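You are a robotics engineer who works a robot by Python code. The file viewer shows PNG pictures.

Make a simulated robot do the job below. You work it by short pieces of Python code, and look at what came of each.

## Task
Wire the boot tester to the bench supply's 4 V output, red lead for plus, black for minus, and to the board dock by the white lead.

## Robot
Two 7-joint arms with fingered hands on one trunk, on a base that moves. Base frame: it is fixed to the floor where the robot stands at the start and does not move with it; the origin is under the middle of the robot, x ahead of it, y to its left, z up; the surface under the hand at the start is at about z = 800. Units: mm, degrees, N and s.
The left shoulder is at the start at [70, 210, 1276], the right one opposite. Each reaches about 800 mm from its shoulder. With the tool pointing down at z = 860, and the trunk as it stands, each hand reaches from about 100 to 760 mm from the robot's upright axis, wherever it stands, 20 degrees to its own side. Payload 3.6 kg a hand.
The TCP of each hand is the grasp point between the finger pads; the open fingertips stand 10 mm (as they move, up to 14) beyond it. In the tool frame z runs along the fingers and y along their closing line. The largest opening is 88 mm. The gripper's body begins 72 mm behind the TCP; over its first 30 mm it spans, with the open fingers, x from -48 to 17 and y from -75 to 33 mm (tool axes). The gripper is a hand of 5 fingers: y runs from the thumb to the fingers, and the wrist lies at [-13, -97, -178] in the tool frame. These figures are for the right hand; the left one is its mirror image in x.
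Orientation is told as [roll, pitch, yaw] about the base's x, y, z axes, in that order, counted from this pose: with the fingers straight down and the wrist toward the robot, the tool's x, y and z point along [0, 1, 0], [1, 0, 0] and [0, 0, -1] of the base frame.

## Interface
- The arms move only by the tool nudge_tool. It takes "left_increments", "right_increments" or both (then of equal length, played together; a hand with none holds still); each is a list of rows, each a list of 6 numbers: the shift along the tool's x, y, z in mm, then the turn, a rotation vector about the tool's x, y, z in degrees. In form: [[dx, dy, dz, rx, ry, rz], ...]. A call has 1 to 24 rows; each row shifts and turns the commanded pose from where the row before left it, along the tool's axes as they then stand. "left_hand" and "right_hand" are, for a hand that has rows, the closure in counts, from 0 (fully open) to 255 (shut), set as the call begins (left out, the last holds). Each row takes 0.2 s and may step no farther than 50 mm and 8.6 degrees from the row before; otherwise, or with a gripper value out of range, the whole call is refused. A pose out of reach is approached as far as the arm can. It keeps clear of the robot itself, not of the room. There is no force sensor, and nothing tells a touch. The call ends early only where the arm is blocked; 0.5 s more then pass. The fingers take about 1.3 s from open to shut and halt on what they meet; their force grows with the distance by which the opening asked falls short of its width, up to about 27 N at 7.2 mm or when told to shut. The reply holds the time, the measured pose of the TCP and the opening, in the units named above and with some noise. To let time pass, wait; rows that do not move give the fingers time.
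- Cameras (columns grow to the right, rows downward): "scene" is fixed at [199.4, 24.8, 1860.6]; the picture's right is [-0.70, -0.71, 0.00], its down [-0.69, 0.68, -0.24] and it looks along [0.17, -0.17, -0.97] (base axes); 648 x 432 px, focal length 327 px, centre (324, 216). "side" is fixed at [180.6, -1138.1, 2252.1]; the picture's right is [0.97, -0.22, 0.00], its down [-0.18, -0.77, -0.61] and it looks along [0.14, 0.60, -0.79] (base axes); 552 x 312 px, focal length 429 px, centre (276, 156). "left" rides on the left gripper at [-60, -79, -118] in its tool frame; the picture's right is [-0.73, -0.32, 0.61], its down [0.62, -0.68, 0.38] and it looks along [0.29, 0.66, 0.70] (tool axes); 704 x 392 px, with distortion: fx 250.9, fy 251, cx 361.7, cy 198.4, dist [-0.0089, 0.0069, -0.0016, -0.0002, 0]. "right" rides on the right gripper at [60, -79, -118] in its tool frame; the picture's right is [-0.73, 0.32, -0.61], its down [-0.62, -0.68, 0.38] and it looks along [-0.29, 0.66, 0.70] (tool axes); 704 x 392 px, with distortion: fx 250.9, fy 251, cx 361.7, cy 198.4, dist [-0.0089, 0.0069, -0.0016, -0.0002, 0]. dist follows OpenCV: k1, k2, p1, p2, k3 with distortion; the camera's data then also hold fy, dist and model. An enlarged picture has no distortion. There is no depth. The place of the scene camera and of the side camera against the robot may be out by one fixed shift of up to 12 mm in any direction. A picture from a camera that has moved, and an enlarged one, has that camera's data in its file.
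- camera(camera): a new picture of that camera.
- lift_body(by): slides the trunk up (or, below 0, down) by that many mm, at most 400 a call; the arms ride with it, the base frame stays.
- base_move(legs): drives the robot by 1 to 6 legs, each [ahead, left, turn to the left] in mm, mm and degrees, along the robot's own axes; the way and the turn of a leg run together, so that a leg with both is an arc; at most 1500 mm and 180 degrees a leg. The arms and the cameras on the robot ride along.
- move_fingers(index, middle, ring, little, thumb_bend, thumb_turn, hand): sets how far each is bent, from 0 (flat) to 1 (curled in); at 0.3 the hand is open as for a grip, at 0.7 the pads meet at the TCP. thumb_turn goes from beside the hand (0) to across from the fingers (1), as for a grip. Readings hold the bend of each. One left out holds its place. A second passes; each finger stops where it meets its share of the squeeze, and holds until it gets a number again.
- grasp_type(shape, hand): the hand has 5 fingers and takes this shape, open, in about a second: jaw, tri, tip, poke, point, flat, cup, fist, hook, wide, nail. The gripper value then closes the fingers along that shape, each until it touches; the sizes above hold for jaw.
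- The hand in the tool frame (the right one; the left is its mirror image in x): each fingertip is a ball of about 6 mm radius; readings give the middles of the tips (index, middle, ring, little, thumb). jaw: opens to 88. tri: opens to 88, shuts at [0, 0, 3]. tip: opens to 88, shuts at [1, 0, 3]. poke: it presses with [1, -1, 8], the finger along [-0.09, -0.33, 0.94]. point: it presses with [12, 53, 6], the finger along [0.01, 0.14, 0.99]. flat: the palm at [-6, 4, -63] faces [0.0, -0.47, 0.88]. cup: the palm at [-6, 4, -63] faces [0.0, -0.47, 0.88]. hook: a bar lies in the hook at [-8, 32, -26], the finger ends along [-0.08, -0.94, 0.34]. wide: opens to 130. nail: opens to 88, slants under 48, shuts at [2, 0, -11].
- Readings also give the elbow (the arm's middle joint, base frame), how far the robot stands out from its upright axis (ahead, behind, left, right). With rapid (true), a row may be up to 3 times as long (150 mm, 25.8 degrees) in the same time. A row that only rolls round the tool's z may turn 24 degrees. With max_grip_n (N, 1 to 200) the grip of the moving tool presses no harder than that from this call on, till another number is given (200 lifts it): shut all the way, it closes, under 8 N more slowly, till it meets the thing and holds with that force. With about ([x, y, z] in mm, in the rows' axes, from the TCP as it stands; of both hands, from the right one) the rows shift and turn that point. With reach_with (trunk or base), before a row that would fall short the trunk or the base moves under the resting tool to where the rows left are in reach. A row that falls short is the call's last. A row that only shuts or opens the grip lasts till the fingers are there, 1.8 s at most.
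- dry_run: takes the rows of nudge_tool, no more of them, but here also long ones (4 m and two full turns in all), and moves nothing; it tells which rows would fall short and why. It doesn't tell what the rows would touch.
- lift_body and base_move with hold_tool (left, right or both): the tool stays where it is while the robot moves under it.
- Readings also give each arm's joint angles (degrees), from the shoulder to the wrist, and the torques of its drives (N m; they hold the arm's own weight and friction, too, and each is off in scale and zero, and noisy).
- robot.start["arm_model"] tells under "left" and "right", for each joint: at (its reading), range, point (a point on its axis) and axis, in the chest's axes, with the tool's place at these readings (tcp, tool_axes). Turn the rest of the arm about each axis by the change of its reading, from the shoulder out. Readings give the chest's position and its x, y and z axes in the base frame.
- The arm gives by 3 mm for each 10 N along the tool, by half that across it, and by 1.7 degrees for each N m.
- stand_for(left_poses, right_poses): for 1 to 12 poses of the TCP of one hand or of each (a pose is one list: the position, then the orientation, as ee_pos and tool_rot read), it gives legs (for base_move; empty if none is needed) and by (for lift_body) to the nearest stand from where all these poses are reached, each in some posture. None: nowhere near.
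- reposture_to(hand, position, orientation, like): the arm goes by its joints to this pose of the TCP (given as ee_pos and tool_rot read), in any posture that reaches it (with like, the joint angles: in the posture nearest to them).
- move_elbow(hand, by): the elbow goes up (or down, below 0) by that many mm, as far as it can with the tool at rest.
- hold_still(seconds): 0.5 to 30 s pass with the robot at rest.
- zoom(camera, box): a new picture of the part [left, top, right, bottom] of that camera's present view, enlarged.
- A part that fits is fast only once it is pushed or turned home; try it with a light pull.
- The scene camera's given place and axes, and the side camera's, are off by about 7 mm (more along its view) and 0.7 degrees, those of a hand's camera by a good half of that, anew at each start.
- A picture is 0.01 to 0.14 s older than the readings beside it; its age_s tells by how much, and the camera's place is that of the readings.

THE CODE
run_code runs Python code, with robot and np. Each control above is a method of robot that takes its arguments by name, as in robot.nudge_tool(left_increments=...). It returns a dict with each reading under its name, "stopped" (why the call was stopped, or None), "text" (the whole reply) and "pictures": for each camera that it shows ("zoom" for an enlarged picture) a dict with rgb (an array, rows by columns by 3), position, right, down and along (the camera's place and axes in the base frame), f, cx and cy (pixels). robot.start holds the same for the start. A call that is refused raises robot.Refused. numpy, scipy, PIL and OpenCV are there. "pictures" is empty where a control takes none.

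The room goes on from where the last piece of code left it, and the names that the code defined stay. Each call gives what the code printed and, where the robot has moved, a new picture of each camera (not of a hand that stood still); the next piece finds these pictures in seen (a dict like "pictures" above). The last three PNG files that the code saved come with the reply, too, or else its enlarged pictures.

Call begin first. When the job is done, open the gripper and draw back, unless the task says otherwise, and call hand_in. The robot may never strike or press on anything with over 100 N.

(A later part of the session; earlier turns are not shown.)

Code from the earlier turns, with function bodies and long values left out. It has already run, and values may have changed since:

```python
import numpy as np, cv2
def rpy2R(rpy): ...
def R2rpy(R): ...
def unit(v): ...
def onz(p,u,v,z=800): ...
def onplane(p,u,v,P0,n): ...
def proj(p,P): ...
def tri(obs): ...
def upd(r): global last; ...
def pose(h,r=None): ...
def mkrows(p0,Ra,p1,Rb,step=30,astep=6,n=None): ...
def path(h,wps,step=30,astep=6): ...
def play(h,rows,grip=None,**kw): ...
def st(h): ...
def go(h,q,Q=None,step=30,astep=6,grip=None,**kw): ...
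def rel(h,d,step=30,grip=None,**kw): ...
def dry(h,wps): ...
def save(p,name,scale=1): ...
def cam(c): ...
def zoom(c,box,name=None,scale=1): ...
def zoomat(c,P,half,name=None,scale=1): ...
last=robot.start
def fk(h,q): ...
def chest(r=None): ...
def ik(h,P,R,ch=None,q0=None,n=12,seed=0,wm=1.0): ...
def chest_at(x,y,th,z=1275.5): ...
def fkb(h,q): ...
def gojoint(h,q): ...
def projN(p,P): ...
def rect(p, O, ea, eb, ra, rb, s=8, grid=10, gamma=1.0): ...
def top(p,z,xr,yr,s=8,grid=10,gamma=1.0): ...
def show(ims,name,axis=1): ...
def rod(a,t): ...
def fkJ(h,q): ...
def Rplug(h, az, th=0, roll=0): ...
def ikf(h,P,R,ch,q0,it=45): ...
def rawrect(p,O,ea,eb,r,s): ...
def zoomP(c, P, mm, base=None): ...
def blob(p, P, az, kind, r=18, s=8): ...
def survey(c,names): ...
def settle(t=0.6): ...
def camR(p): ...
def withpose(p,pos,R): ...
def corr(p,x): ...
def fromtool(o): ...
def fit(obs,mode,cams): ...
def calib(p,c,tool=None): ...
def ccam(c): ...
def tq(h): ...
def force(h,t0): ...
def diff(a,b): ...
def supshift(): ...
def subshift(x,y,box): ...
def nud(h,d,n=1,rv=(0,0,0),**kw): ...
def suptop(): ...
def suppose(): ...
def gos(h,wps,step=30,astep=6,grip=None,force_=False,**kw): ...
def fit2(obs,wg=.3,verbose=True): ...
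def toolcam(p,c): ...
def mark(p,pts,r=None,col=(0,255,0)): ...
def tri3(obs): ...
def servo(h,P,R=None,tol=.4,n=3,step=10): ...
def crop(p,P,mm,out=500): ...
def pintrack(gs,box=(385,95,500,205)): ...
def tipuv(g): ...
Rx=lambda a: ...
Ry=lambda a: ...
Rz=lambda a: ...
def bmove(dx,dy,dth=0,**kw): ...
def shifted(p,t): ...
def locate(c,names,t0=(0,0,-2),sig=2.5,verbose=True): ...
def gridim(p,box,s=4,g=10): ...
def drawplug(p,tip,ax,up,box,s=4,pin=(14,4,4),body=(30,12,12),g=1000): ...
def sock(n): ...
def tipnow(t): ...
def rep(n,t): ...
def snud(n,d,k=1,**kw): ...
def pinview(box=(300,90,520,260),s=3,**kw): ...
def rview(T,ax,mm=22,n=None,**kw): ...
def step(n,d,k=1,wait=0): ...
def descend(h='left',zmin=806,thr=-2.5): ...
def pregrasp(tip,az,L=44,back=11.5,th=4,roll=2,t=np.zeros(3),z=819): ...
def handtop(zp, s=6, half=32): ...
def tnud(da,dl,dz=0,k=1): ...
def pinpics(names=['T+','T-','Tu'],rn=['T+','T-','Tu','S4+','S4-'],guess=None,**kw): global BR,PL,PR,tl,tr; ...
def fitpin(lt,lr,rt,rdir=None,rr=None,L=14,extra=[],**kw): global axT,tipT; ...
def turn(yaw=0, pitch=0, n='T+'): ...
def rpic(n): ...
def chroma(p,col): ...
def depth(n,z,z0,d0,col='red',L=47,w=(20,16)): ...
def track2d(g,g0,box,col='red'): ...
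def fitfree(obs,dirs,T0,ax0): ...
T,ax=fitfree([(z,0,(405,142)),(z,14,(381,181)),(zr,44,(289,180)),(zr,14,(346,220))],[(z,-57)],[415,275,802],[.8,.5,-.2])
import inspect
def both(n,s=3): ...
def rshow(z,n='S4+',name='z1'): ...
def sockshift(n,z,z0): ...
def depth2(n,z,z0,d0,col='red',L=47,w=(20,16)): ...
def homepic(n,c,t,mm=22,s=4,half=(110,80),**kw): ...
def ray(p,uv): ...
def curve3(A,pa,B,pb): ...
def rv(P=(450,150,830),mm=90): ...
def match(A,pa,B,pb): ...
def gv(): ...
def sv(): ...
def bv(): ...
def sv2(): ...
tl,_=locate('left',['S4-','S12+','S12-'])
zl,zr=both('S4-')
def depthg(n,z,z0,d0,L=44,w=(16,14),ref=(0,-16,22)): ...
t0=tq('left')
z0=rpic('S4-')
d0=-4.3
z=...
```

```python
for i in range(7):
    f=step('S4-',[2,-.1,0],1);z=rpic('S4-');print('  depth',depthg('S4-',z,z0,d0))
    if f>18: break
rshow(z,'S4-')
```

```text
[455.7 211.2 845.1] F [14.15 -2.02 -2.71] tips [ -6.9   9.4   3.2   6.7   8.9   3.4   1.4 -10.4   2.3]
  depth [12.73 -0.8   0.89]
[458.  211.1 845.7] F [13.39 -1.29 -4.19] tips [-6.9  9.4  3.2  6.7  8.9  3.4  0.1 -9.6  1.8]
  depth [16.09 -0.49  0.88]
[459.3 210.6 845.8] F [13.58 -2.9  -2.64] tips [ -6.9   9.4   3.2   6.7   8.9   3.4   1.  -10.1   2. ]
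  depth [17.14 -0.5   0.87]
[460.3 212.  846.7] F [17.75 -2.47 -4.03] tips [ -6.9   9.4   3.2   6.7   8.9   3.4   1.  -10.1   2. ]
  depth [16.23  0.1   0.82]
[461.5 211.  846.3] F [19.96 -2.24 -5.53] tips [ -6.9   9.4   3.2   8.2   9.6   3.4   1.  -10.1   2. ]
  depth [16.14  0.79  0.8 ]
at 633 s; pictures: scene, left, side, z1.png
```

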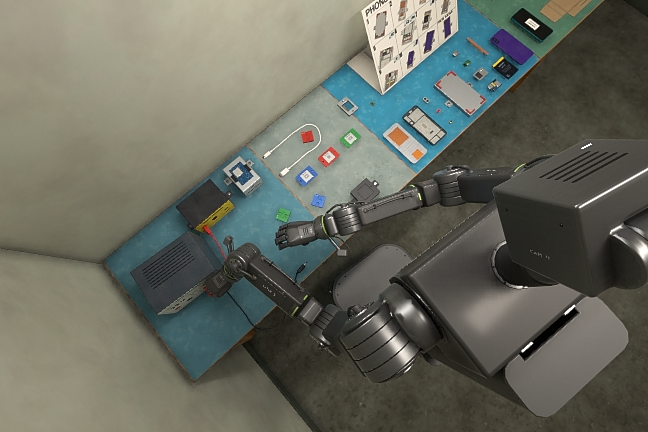

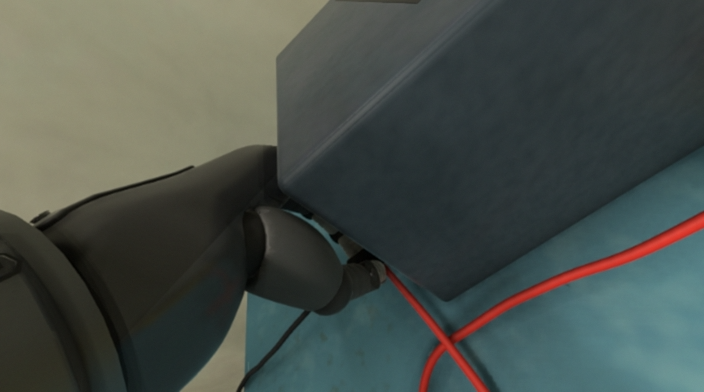

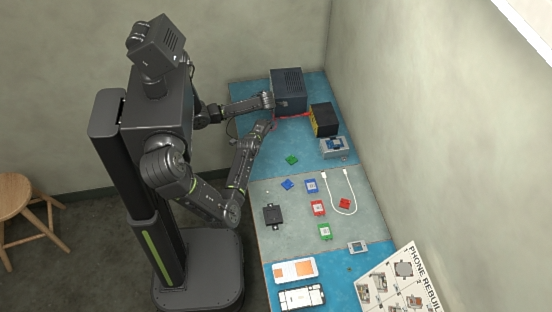

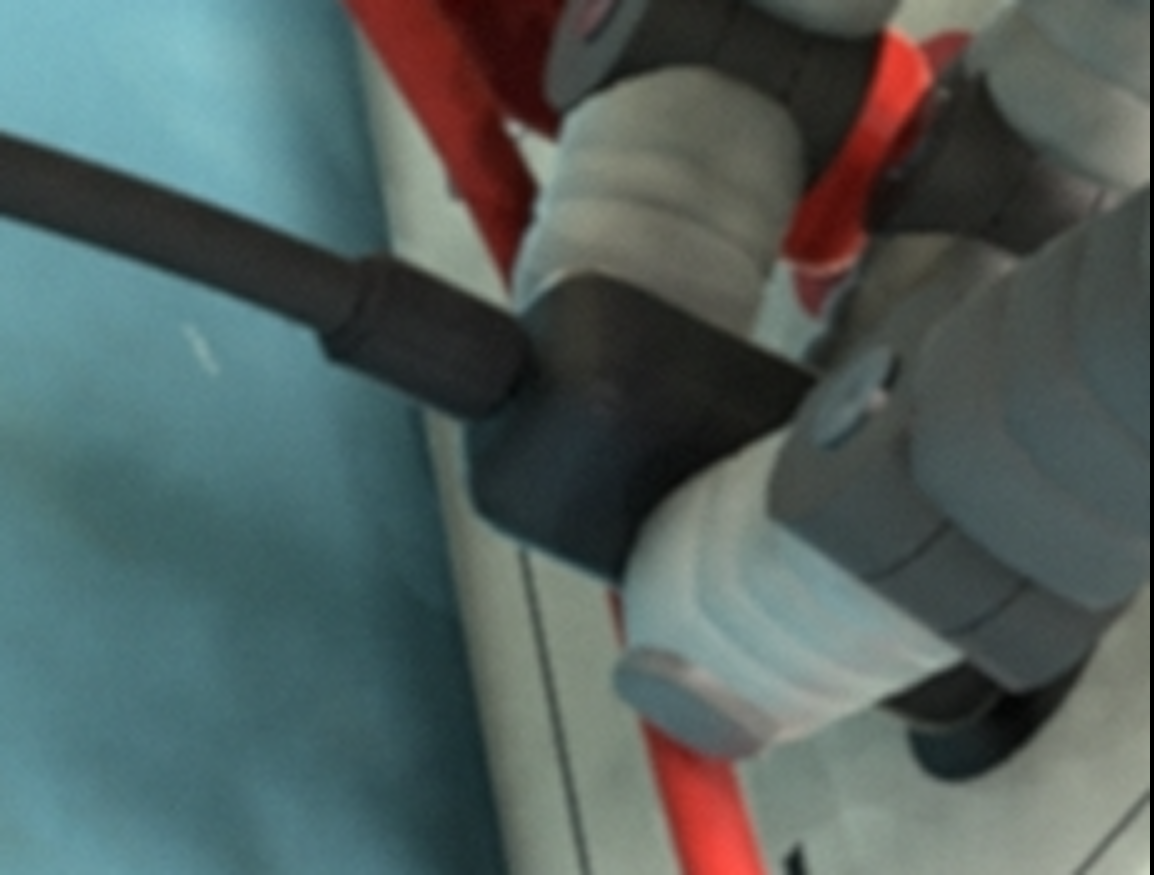

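```python
f=step('S4-',[-4,.3,.2],2,.5);f=step('S4-',[-3.5,.3,.2],2,.5)
snud('S4-',[-1,0,0],4,grip=233,max_grip_n=200)
print('eased',force('left',t0))
f=step('S4-',[-2.5,0,0],2,.5)
f=step('S4-',[2,0,0],2)
nud('left',[0,0,0],4,grip=205)
P,R=pose('left');nud('left',-R[:,2]*30,4)
nud('left',[-60,0,15],4);settle(.5);st('left')
tl,_=locate('left',['S12+','S12-']);tr,_=locate('right',['S12+','S12-'])
za=zoomP('left',np.array([460,232,842.]),45);zb=zoomP('right',np.array([460,232,842.]),35)
show([za['rgb'],zb['rgb']],'z1')
show([homepic('S4-','left',tl,mm=35,half=(150,100),s=3),homepic('S4-','right',tr,half=(100,75),s=4)],'z0')
```

```text
[460.9 209.1 846. ] F [10.42 -2.22 -2.13] tips [ -6.9   9.4   3.2   7.2   9.3   3.1   1.  -10.1   2. ]
[460.  209.8 846.3] F [ 2.81 -1.61 -0.54] tips [-5.2  8.6  3.4  7.2  9.3  3.1 -0.3 -9.7  2.1]
eased [ 1.78 -1.82 -1.96]
[458.  210.7 845.8] F [-1.75 -0.42 -0.94] tips [-7.8 10.3  2.8  6.4  9.4  3.4 -0.9 -9.7  1.8]
[459.1 210.4 845.2] F [ 2.02 -1.69 -0.55] tips [-6.6  9.6  3.3  6.4  9.4  3.4 -0.5 -9.5  1.9]
left pos [396.2, 206.4, 889.5] rot [-4.3, -7.9, 82.3] gap 16.8 q [-11.7, 4.2, 21.3, 109.5, -33.0, -81.2, 72.5] elb [67.3, 32.6, 1029.6] t 644.7
left offset [ 0.27  0.7  -1.66] used ['S12+', 'S12-'] res [ 0.01  0.01 -0.01 -0.01] sd [0.34 1.33 0.95]
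right offset [-0.3   0.75 -0.55] used ['S12-'] res [ 0.   -0.01] sd [1.16 2.06 0.84]
at 645 s; pictures: scene, left, side, z1.png, z0.png
```

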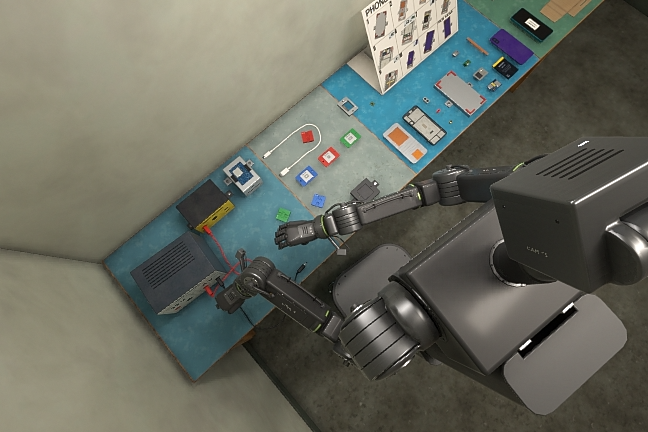

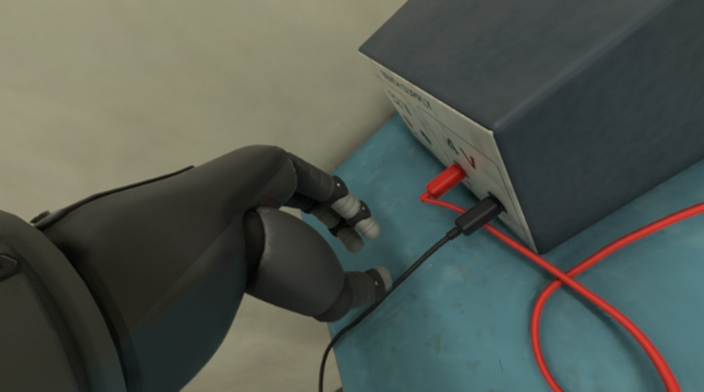

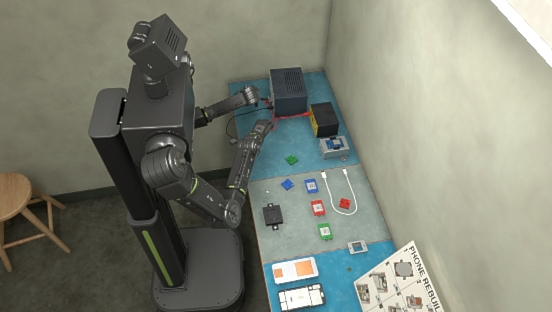

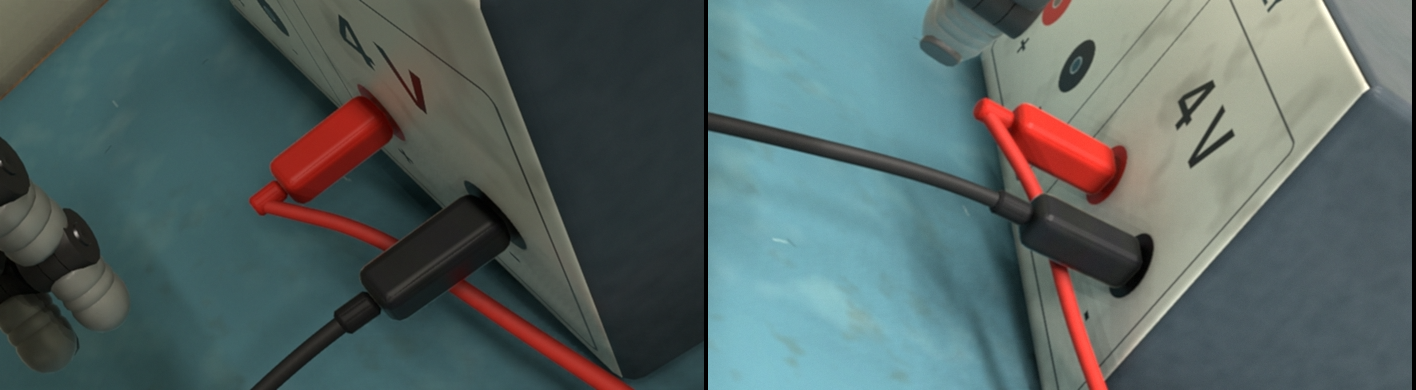

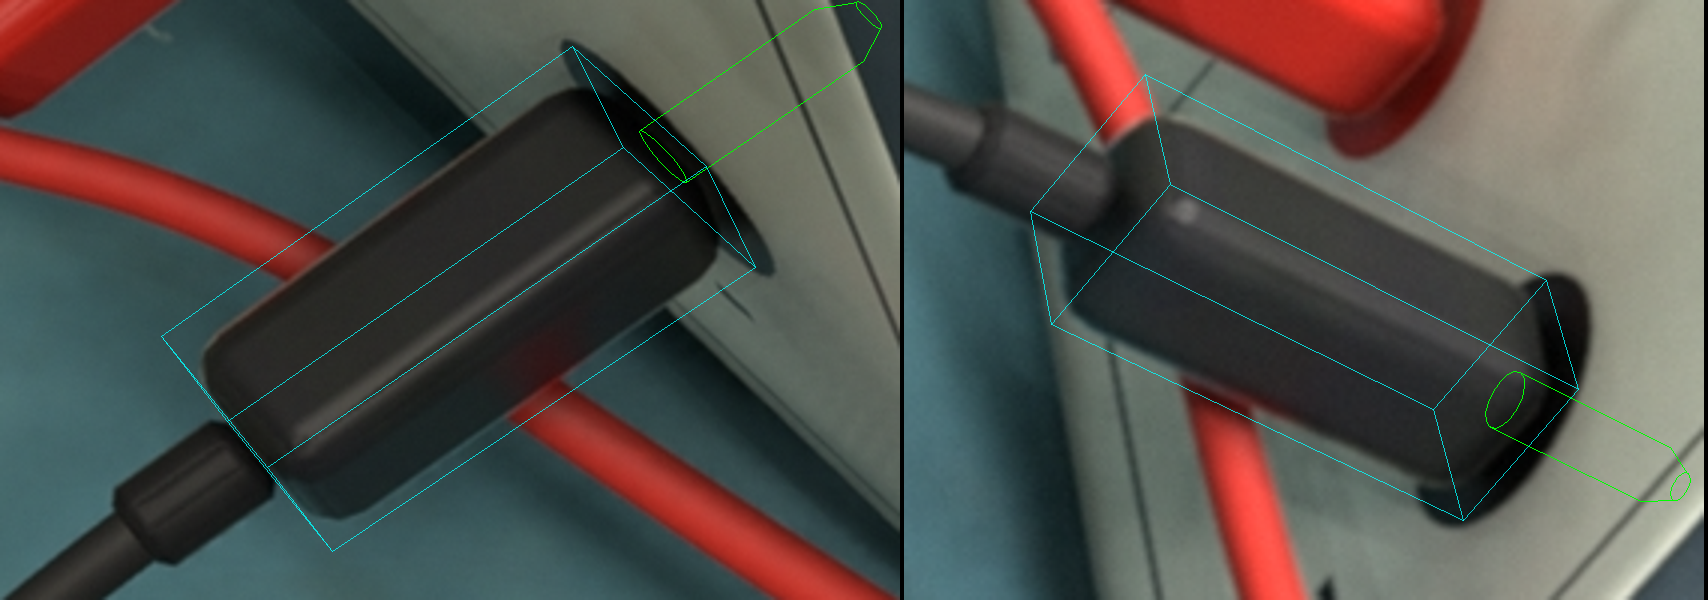

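```python
gos('right',[([400,-100,950],[0,-32,56]),([420,-230,930],[0,-33,52])],step=25,astep=4)
sc=calib(zoom('scene',[270,235,330,295]),'scene')
show([top(sc,806,[270,370],[-50,60],5,10,.8)],'z0')
Rb=Rplug('left',-77,4,2)
print(dry('left',[([370,120,920],Rplug('left',-45,4,4)),([320,10,870],Rb),([320,0,811],Rb),([320,0,860],Rb),([400,0,860],Rplug('left',-45,4,4))])['text'])
```

```text
right pos [418.8, -229.7, 929.3] rot [0.2, -33.0, 52.0] gap 18.2 q [27.3, 36.4, -71.8, 102.6, 19.9, -9.3, 18.6] elb [141.7, -600.3, 1105.6] t 647.8
Traceback (most recent call last):
  File "code157", line 2, in <module>
    sc=calib(zoom('scene',[270,235,330,295]),'scene')
  File "code28", line 3, in calib
    return corr(fromtool(dict(c=c,p=p,tool=tool or pose(c))),MC[c])
                                                   ~~~~^^^
KeyError: 'scene_ee_pos'
at 648 s; pictures: scene, right, side, 1613_zoom.png
```

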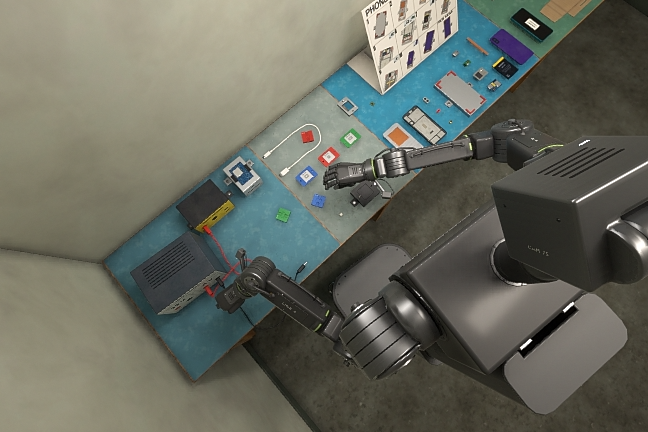

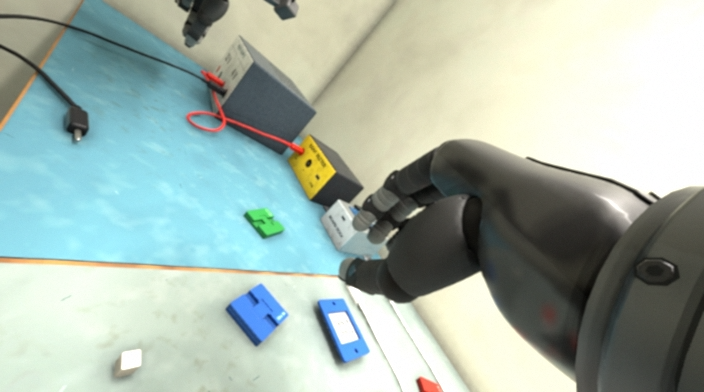

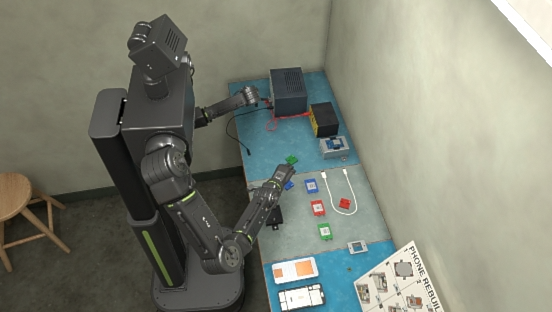

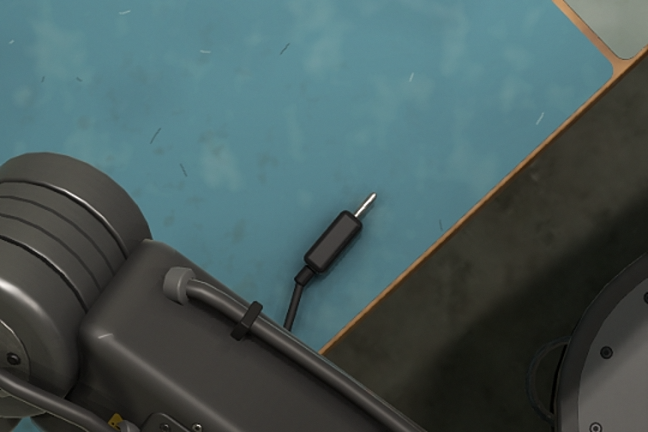

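```python
sc=zoom('scene',[270,235,330,295])
T=onz(sc,374,194,806);Rr=onz(sc,312,268,806);print(T,Rr,np.degrees(np.arctan2(*(T-Rr)[[1,0]])))
Rb=Rplug('left',-85,4,2)
print(dry('left',[([370,120,920],Rplug('left',-45,4,4)),([320,10,870],Rb),([320,0,811],Rb),([320,0,860],Rb),([400,0,860],Rplug('left',-45,4,4))])['text'])
```

```text
Traceback (most recent call last):
  File "code158", line 2, in <module>
    T=onz(sc,374,194,806);Rr=onz(sc,312,268,806);print(T,Rr,np.degrees(np.arctan2(*(T-Rr)[[1,0]])))
TypeError: ray() takes 2 positional arguments but 3 were given
at 648 s; pictures: 1615_zoom.png
```

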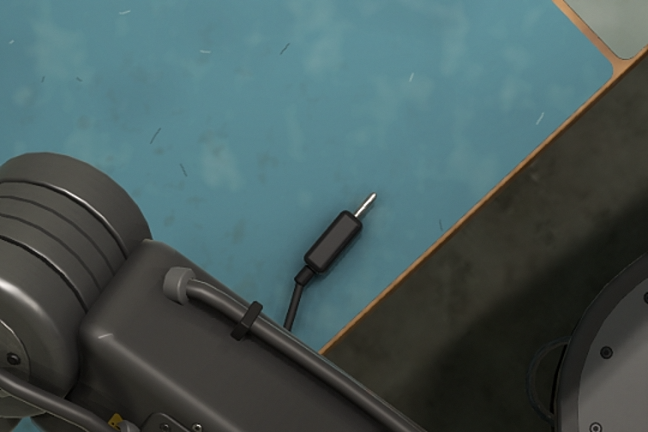

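```python
import dis,types
users=[n for n,f in list(globals().items()) if isinstance(f,types.FunctionType) and 'ray' in f.__code__.co_names];print(users)
dis.dis(onz)
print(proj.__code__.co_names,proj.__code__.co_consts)
print(sc.keys(),seen['left'].keys() if 'left' in seen else None)
```

```text
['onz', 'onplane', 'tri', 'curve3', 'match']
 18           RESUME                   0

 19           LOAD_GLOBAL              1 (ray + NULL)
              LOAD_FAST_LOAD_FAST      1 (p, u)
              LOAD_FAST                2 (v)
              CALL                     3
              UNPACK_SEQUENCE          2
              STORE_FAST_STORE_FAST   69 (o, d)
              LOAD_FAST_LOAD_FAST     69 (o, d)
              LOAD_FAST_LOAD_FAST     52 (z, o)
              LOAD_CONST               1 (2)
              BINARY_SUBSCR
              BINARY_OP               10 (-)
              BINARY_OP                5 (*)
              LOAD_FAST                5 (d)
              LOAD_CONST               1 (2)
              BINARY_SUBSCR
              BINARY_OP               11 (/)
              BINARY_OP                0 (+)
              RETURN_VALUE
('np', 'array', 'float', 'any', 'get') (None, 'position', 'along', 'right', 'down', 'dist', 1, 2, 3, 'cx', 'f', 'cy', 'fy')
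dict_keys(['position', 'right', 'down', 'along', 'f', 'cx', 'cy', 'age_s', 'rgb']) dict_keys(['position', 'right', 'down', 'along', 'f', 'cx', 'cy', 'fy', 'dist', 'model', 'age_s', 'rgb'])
at 648 s; pictures: none, as the robot has not moved
```

```python
def ray(p,u,v=None):
    two=v is None
    if two: u,v=u
    x=(u-p['cx'])/p['f'];y=(v-p['cy'])/p.get('fy',p['f'])
    if p.get('dist') is not None and np.any(p['dist']):
        K=np.array([[p['f'],0,p['cx']],[0,p.get('fy',p['f']),p['cy']],[0,0,1.]]);x,y=cv2.undistortPoints(np.array([[[u,v]]],float),K,np.array(p['dist'],float)).ravel()
    d=unit(np.array(p['along'])+np.array(p['right'])*x+np.array(p['down'])*y)
    return d if two else (np.array(p['position'],float),d)
T=onz(sc,374,194,806);Rr=onz(sc,312,268,806);print(T,Rr,np.degrees(np.arctan2(*(T-Rr)[[1,0]])),proj(sc,T))
Rb=Rplug('left',-85,4,2)
print(dry('left',[([370,120,920],Rplug('left',-45,4,4)),([320,10,870],Rb),([320,0,811],Rb),([320,0,860],Rb),([400,0,860],Rplug('left',-45,4,4))])['text'])
```

```text
[313.62 -10.87 806.  ] [309.39  31.29 806.  ] -84.26940048273065 [373.94 194.07]
every row is in reach
left fingertips at the last pose, as now bent (base frame): [[415.0, 5.0, 856.0], [405.0, 15.0, 856.0], [376.0, 11.0, 904.0], [368.0, 17.0, 908.0], [389.0, -10.0, 856.0]]
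every row is in reach
left fingertips at the last pose, as now bent (base frame): [[415.0, 5.0, 856.0], [405.0, 15.0, 856.0], [376.0, 11.0, 904.0], [368.0, 17.0, 908.0], [389.0, -10.0, 856.0]]
at 648 s; pictures: scene, side
```

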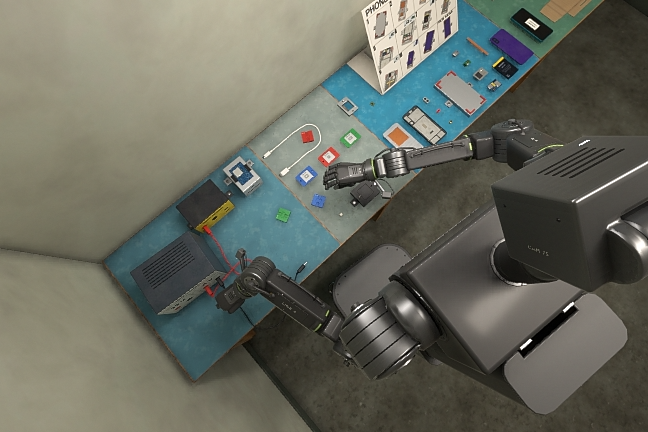

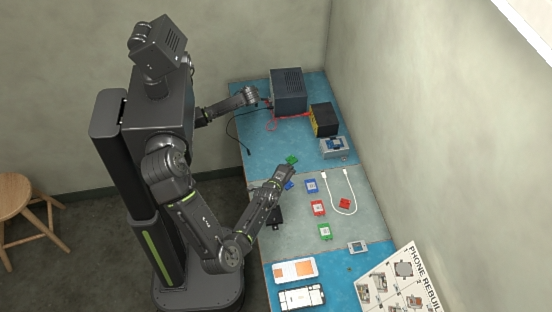

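```python
gos('left',[([370,120,920],Rplug('left',-45,4,4)),([316,10,880],Rplug('left',-84,4,2)),([316,6,850],Rplug('left',-84,4,2))],step=20,astep=6,grip=175);settle(.6)
z=calib(zoomP('left',np.array([316,-6,806.]),30),'left')
show([top(shifted(z,np.array([-1,1,-2.])),806,[285,345],[-45,25],10,5,.7)],'z0')
```

```text
left pos [315.5, 4.4, 849.0] rot [-3.7, -2.1, 6.2] gap 27.3 q [-41.1, 21.5, -4.8, 124.1, -9.4, -46.1, 42.0] elb [-51.0, 127.4, 1098.4] t 652.1
at 653 s; pictures: scene, left, side, z0.png
```

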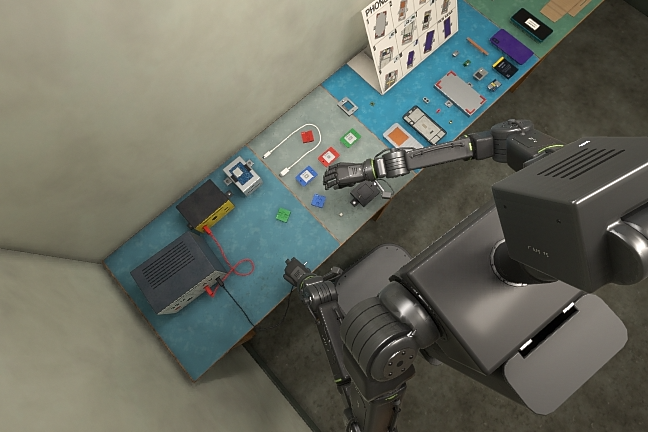

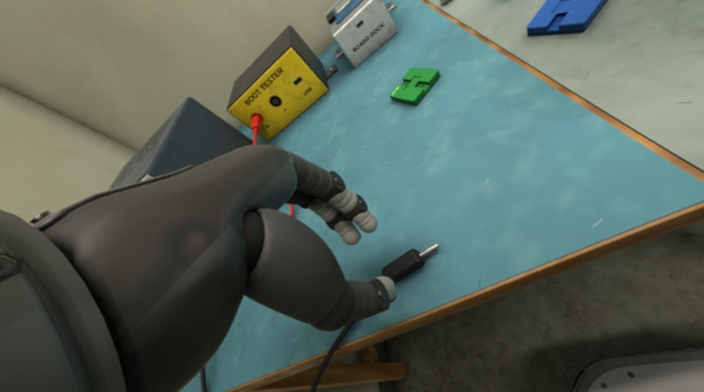

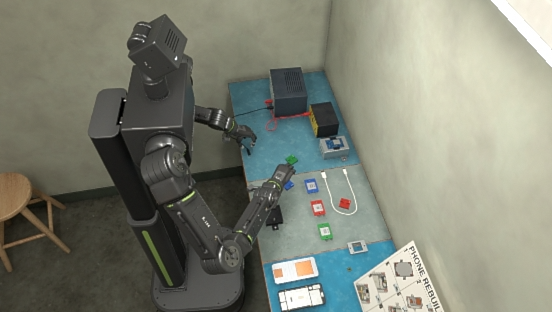

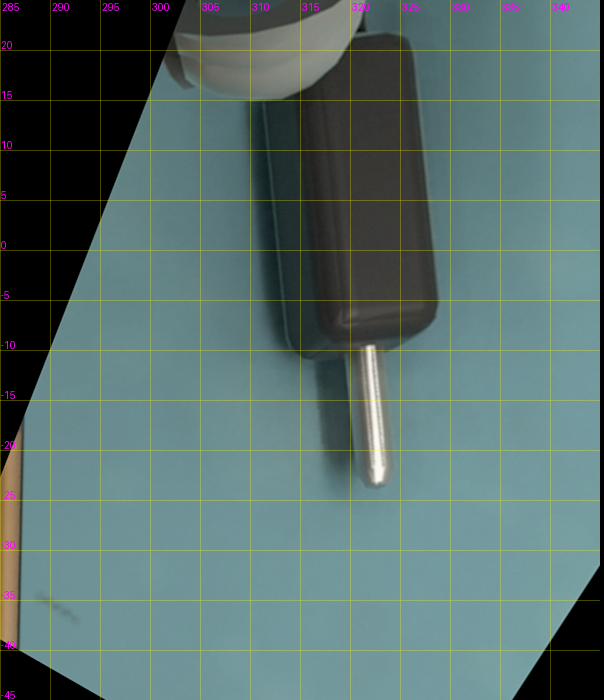

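```python
def touch(h='left',thr=-4.5,n=10):
    t=tq(h)
    for i in range(n):
        nud(h,[0,0,-1.0 if last[h+'_ee_pos'][2]<814 else -2]);settle(.5);F=force(h,t)
        if last[h+'_ee_pos'][2]>813 and F[2]>-6: t=tq(h);continue
        if F[2]<thr: break
    print('contact',last[h+'_ee_pos'],F);return t
P,R=pregrasp([322.8,-23.7,806],-84.5,back=12.3,t=np.array([-1,1,-2.]))
t0=touch();nud('left',[0,0,1.8]);settle(.5);st('left');print(force('left',t0))
show([handtop(4.2)],'z0')
```

```text
left pos [319.4, 5.3, 818.6] rot [-4.4, -2.0, 5.3] gap 27.3 q [-38.6, 21.2, -5.7, 117.1, -8.9, -40.9, 41.8] elb [-42.0, 124.2, 1095.0] t 654.0
contact [318.6, 7.9, 810.2] [ 1.97 -0.9  -7.18]
left pos [318.1, 8.1, 810.0] rot [-4.2, -2.0, 5.4] gap 27.5 q [-38.1, 20.8, -5.9, 115.0, -9.2, -39.3, 41.8] elb [-38.4, 120.8, 1091.3] t 662.4
[ 0.01 -1.43 -3.54]
at 662 s; pictures: scene, left, side, z0.png
```

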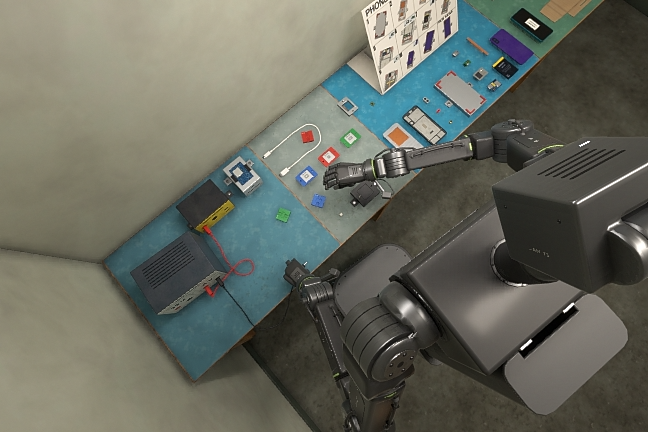

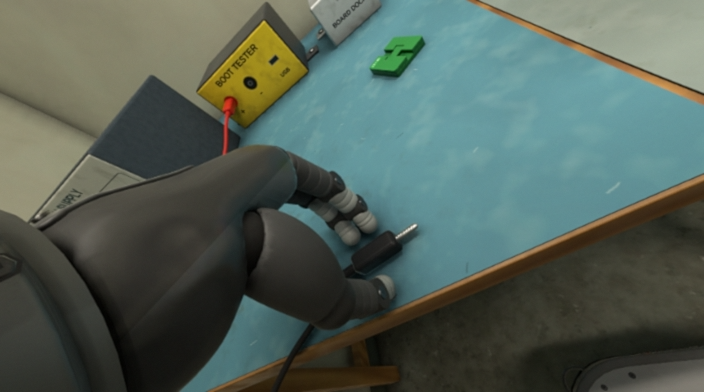

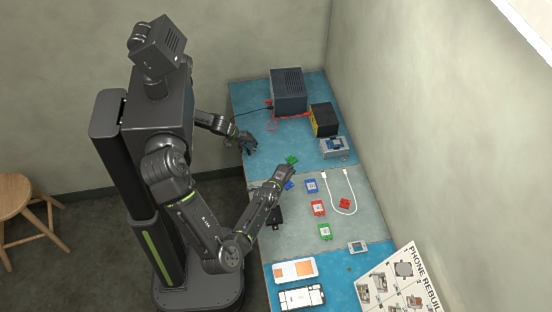

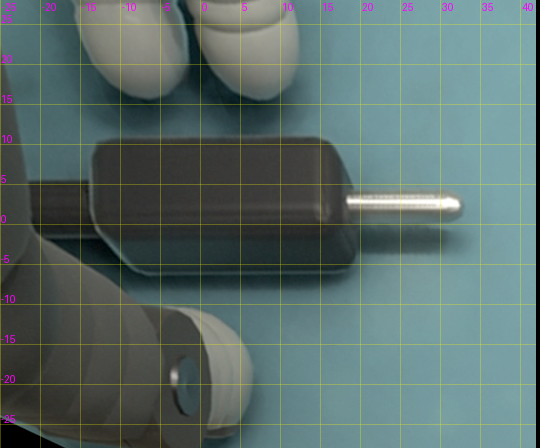

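```python
nud('left',[1,-.5,.8]);settle(.5);print(force('left',t0));ims=[]
for g in (205,220,234):
    nud('left',[0,0,0],3,grip=g);print(g,last['left_ee_pos'],np.array(last['left_fingertips'])[[0,1,4]].ravel(),force('left',t0))
ims.append(handtop(4.2))
nud('left',[0,0,10],4);nud('left',[0,0,35],4);settle(.5);ims.append(gv())
show(ims,'z0')
```

```text
[-1.1  -0.41 -1.28]
205 [320.4, 6.4, 808.7] [ -7.3  13.9   3.3   7.7  14.1   3.8   0.7 -15.5   2.4] [-0.96 -0.29 -0.02]
220 [320.5, 6.1, 809.3] [-7.4 11.   2.2  6.2 11.3  1.9  0.5 -9.8  1.9] [-1.05 -0.25  1.21]
234 [320.4, 6.1, 809.4] [-7.  10.6  3.   7.5 10.3  2.8 -0.7 -9.1  0.9] [ 0.81 -0.51 -1.38]
at 671 s; pictures: scene, left, side, z0.png
```

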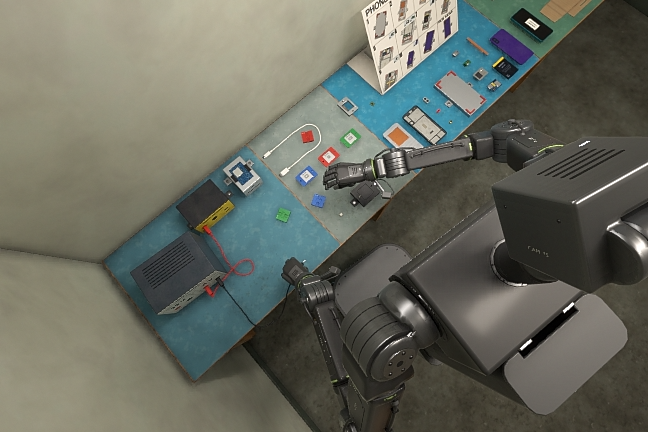

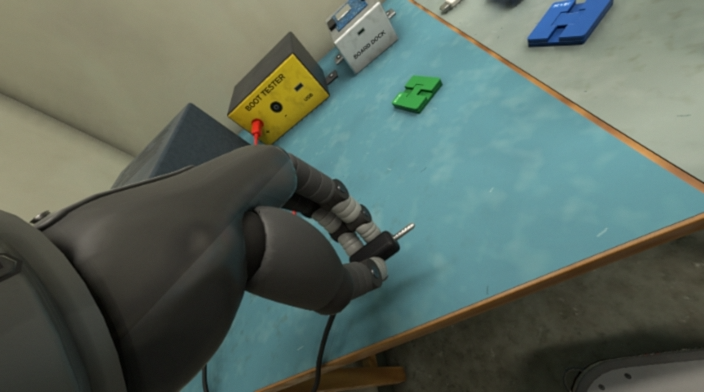

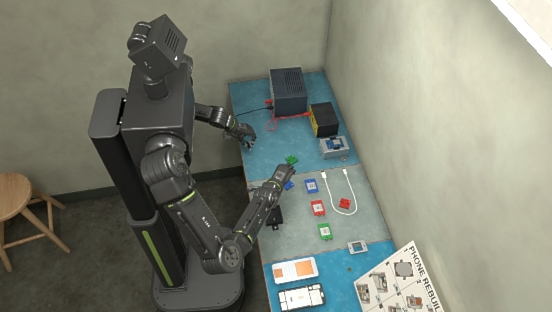

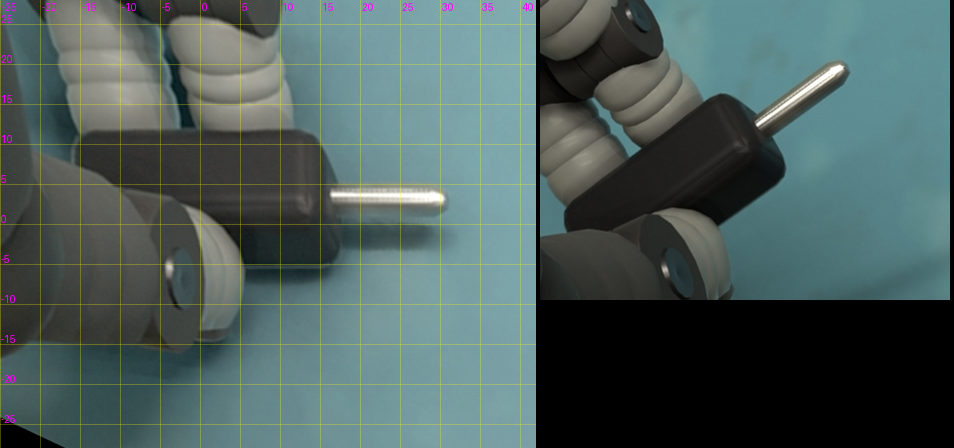

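```python
gos('left',[([370,10,865],Rplug('left',-62,4,3)),([440,35,865],Rplug('left',-35,4,4))],step=10,astep=4)
i1=gv();s1=sv()
gos('right',[([400,-260,950],[0,-33,45])],step=25,astep=4)
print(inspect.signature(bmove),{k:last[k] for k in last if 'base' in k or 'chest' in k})
show([i1,s1],'z0')
```

```text
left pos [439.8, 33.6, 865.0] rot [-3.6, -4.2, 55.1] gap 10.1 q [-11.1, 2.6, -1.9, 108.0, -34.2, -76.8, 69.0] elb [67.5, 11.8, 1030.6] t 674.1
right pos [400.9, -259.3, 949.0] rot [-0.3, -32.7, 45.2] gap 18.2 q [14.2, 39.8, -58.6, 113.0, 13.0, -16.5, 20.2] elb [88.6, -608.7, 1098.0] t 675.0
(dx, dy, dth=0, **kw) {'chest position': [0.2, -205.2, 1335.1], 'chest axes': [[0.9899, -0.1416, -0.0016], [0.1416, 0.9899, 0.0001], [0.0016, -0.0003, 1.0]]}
at 675 s; pictures: scene, right, left, side, z0.png
```

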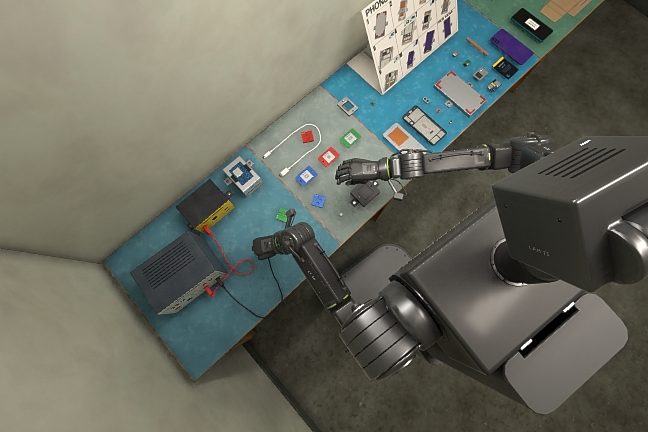

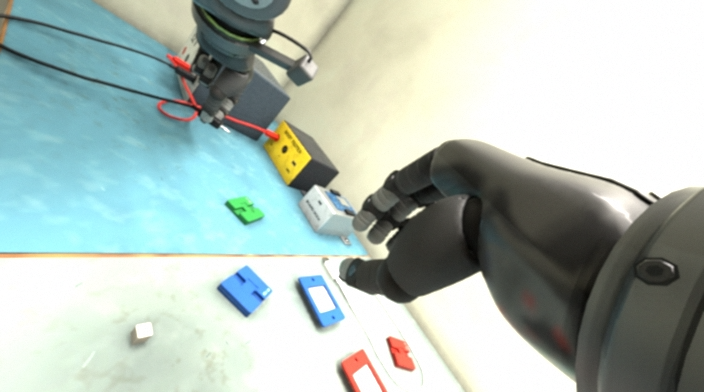

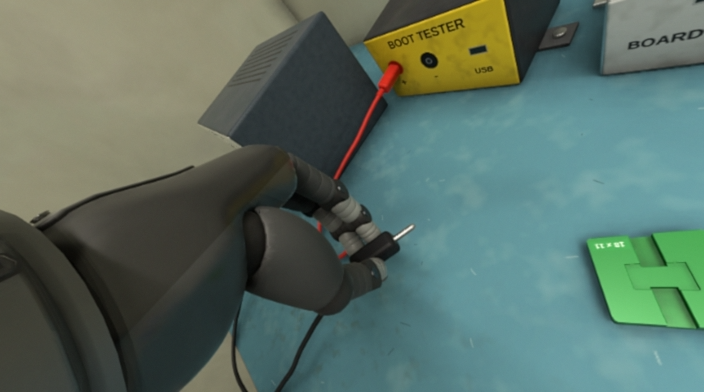

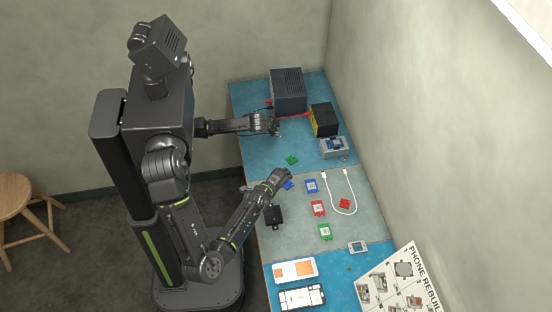

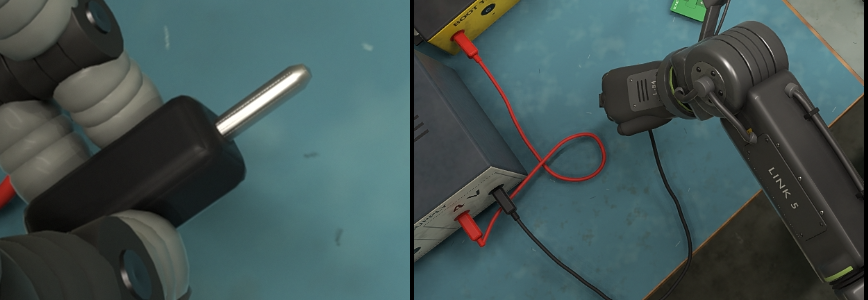

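```python
r=bmove(39,-81,-13.8,hold_tool='left');print(r.get('stopped') if isinstance(r,dict) else r);st('left');st('right')
Rt=Rplug('left',-1.5,4.5,8)
print(dry('left',[([500,70,858],Rplug('left',-15,4.5,7)),([548,95,847],Rt),([612,93,847],Rt)])['text'][:200])
show([gv()],'z0')
```

```text
base [37.8, -281.0, -22.3]
None
left pos [443.1, 32.0, 864.4] rot [-3.6, -4.0, 55.0] gap 10.0 q [-33.9, 9.4, 20.4, 118.4, -18.7, -69.3, 72.8] elb [70.9, -6.9, 1068.1] t 679.6
right pos [416.6, -437.1, 950.6] rot [-0.4, -32.9, 31.5] gap 18.2 q [14.2, 39.9, -58.6, 113.0, 13.1, -16.5, 20.2] elb [29.9, -701.2, 1093.8] t 679.6
every row is in reach
left fingertips at the last pose, as now bent (base frame): [[620.0, 105.0, 846.0], [605.0, 104.0, 845.0], [585.0, 83.0, 899.0], [575.0, 82.0, 902.0], [612.0, 85.0, 844.0]]
every row is in reach
left fingertips at the last pose, as now bent (base frame): [[620.0, 105.0, 846.0], [605.0, 104.0, 845.0], [585.0, 83.0, 899.0], [575.0, 82.0, 902.0], [612.0, 85.0, 844.0]]
at 680 s; pictures: scene, right, side, z0.png
```

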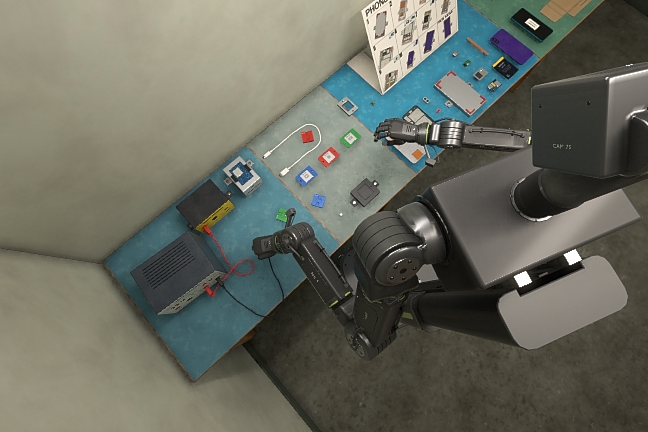

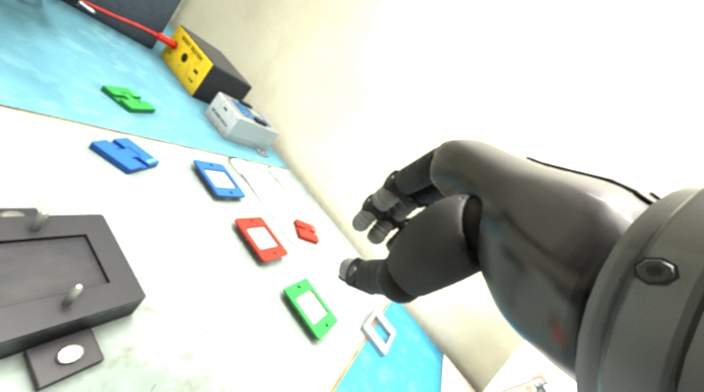

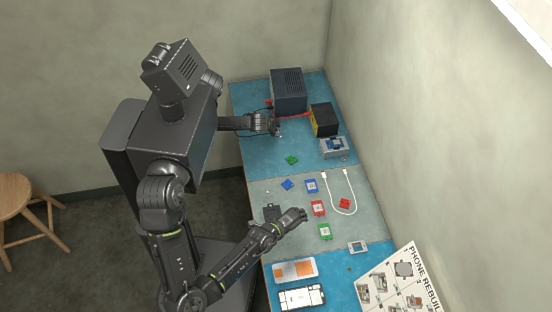

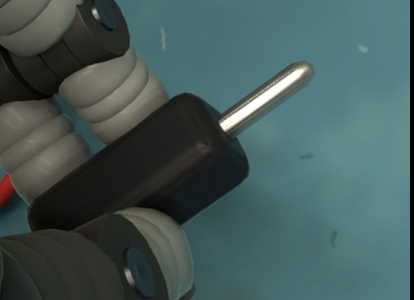

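```python
Rt=Rplug('left',-1.5,4.5,4)
gos('left',[([500,70,858],Rplug('left',-15,4.5,4)),([545,95.5,847],Rt)],step=9,astep=3)
gos('right',[([420,-300,930],[0,-34,42]),([430,-160,900],[0,-35,52])],step=25,astep=4);settle(.6)
tipT=np.array([-31,0,3.]);axT=unit([-1,0,.06])
pinpics(['T-','Tu','Du'],['T-','Tu','Du'])
```

```text
left pos [544.7, 95.2, 847.2] rot [-4.3, -4.1, 88.4] gap 10.0 q [-0.9, 9.3, 31.6, 88.2, -31.4, -80.9, 82.7] elb [226.3, -63.9, 1036.1] t 682.9
right pos [429.8, -160.7, 900.0] rot [0.0, -35.1, 51.8] gap 18.2 q [23.1, 1.9, -79.9, 79.7, 12.3, -10.7, 11.3] elb [145.8, -535.2, 1056.6] t 686.2
left offset [-0.    0.39 -2.64] used ['T-', 'Tu'] res [-0.01  0.02  0.01 -0.02] sd [0.15 0.17 0.41]
right offset [ 0.98 -0.69  0.26] used ['T-', 'Tu'] res [-0.01 -0.01  0.01  0.01] sd [1.33 1.2  0.44]
model tip/root px L [455.01 137.15] [366.6  198.58] R [390.2  214.46] [352.88 194.13]
at 687 s; pictures: scene, right, left, side, z0.png
```

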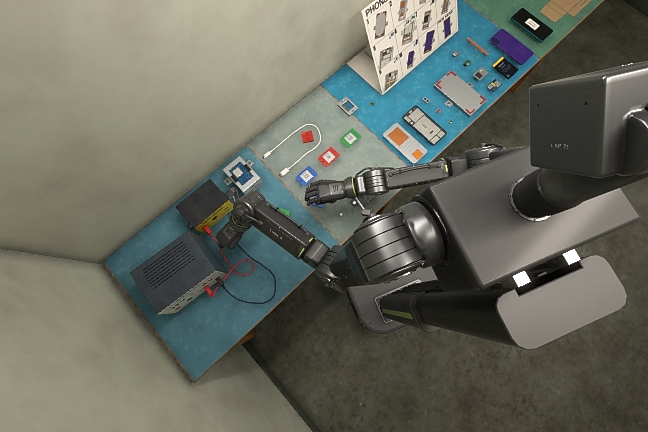

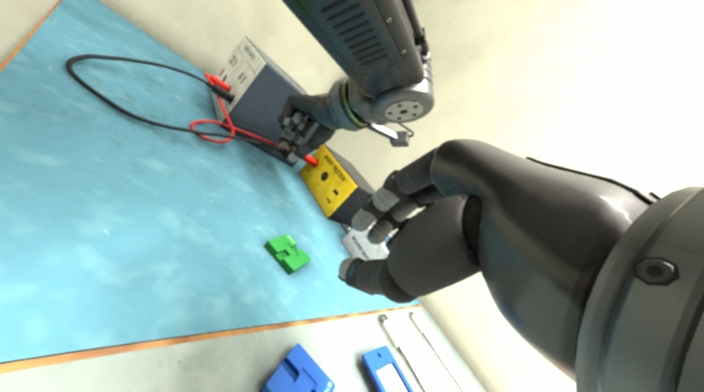

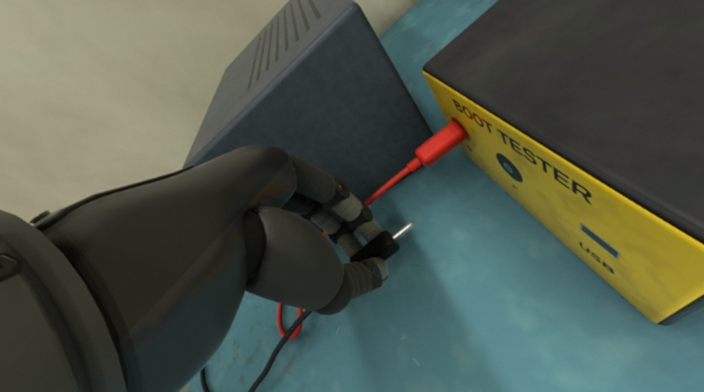

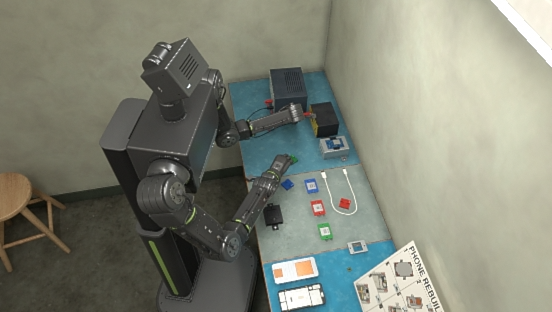

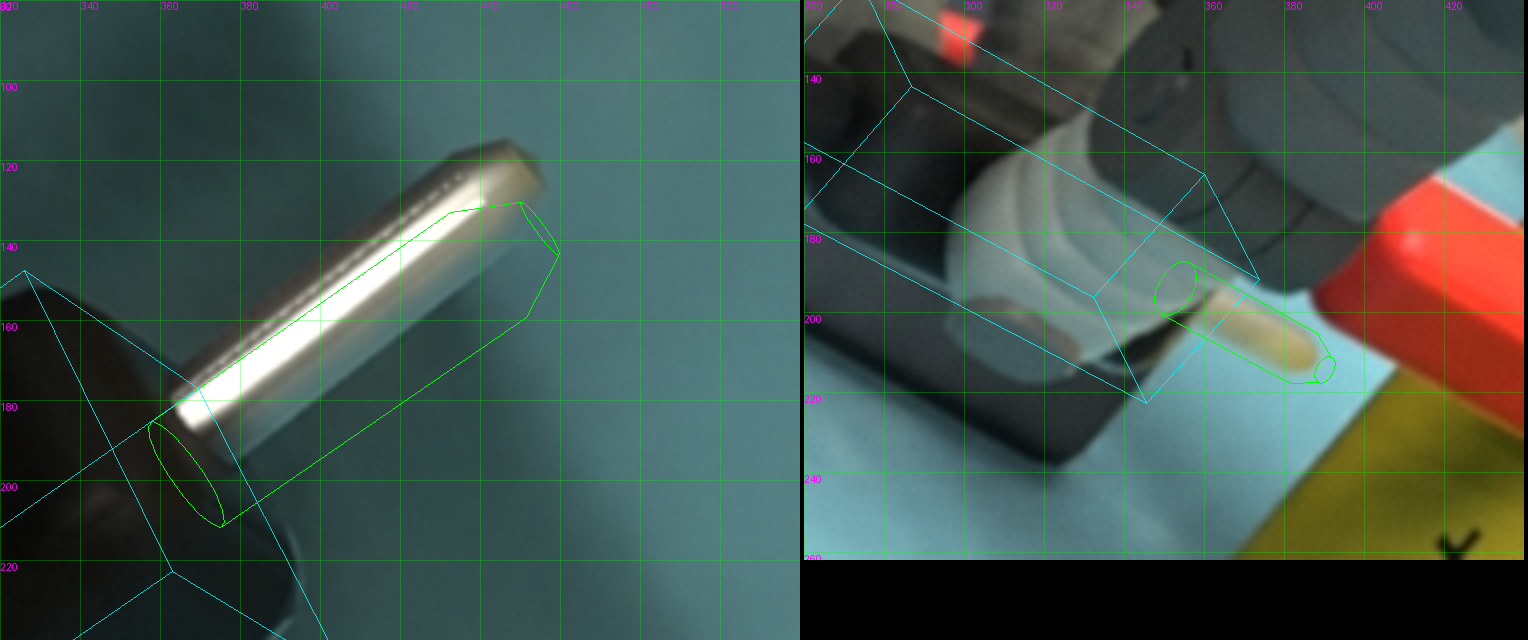

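```python
gos('right',[([530,-150,900],[0,-35,60])],step=25,astep=4)
gos('left',[([545,95.5,847],Rplug('left',-1.5,4.5,7))],step=9,astep=2);settle(.6)
pinpics(['T-','Tu','Du'],['T-','Tu','Du'])
```

```text
right pos [532.6, -149.6, 900.9] rot [0.1, -34.6, 60.1] gap 18.2 q [52.3, -16.5, -111.3, 42.8, 31.6, 15.7, 33.2] elb [270.1, -483.7, 1151.3] t 688.4
left pos [544.6, 94.8, 846.5] rot [-4.8, -7.0, 88.8] gap 10.3 q [-0.9, 8.6, 30.0, 87.8, -35.3, -80.7, 85.4] elb [222.6, -70.1, 1030.8] t 690.1
left offset [-0.22  0.43 -1.82] used ['T-', 'Tu'] res [ 0.02 -0.03 -0.02  0.03] sd [0.16 0.21 0.42]
right offset [ 1.23  0.4  -0.3 ] used ['T-', 'Tu', 'Du'] res [-0.07  0.04 -0.05  0.04  0.13 -0.08] sd [0.37 0.42 0.2 ]
model tip/root px L [455.01 137.15] [366.6  198.58] R [399.76 221.12] [348.33 191.43]
at 691 s; pictures: scene, right, left, side, z0.png
```

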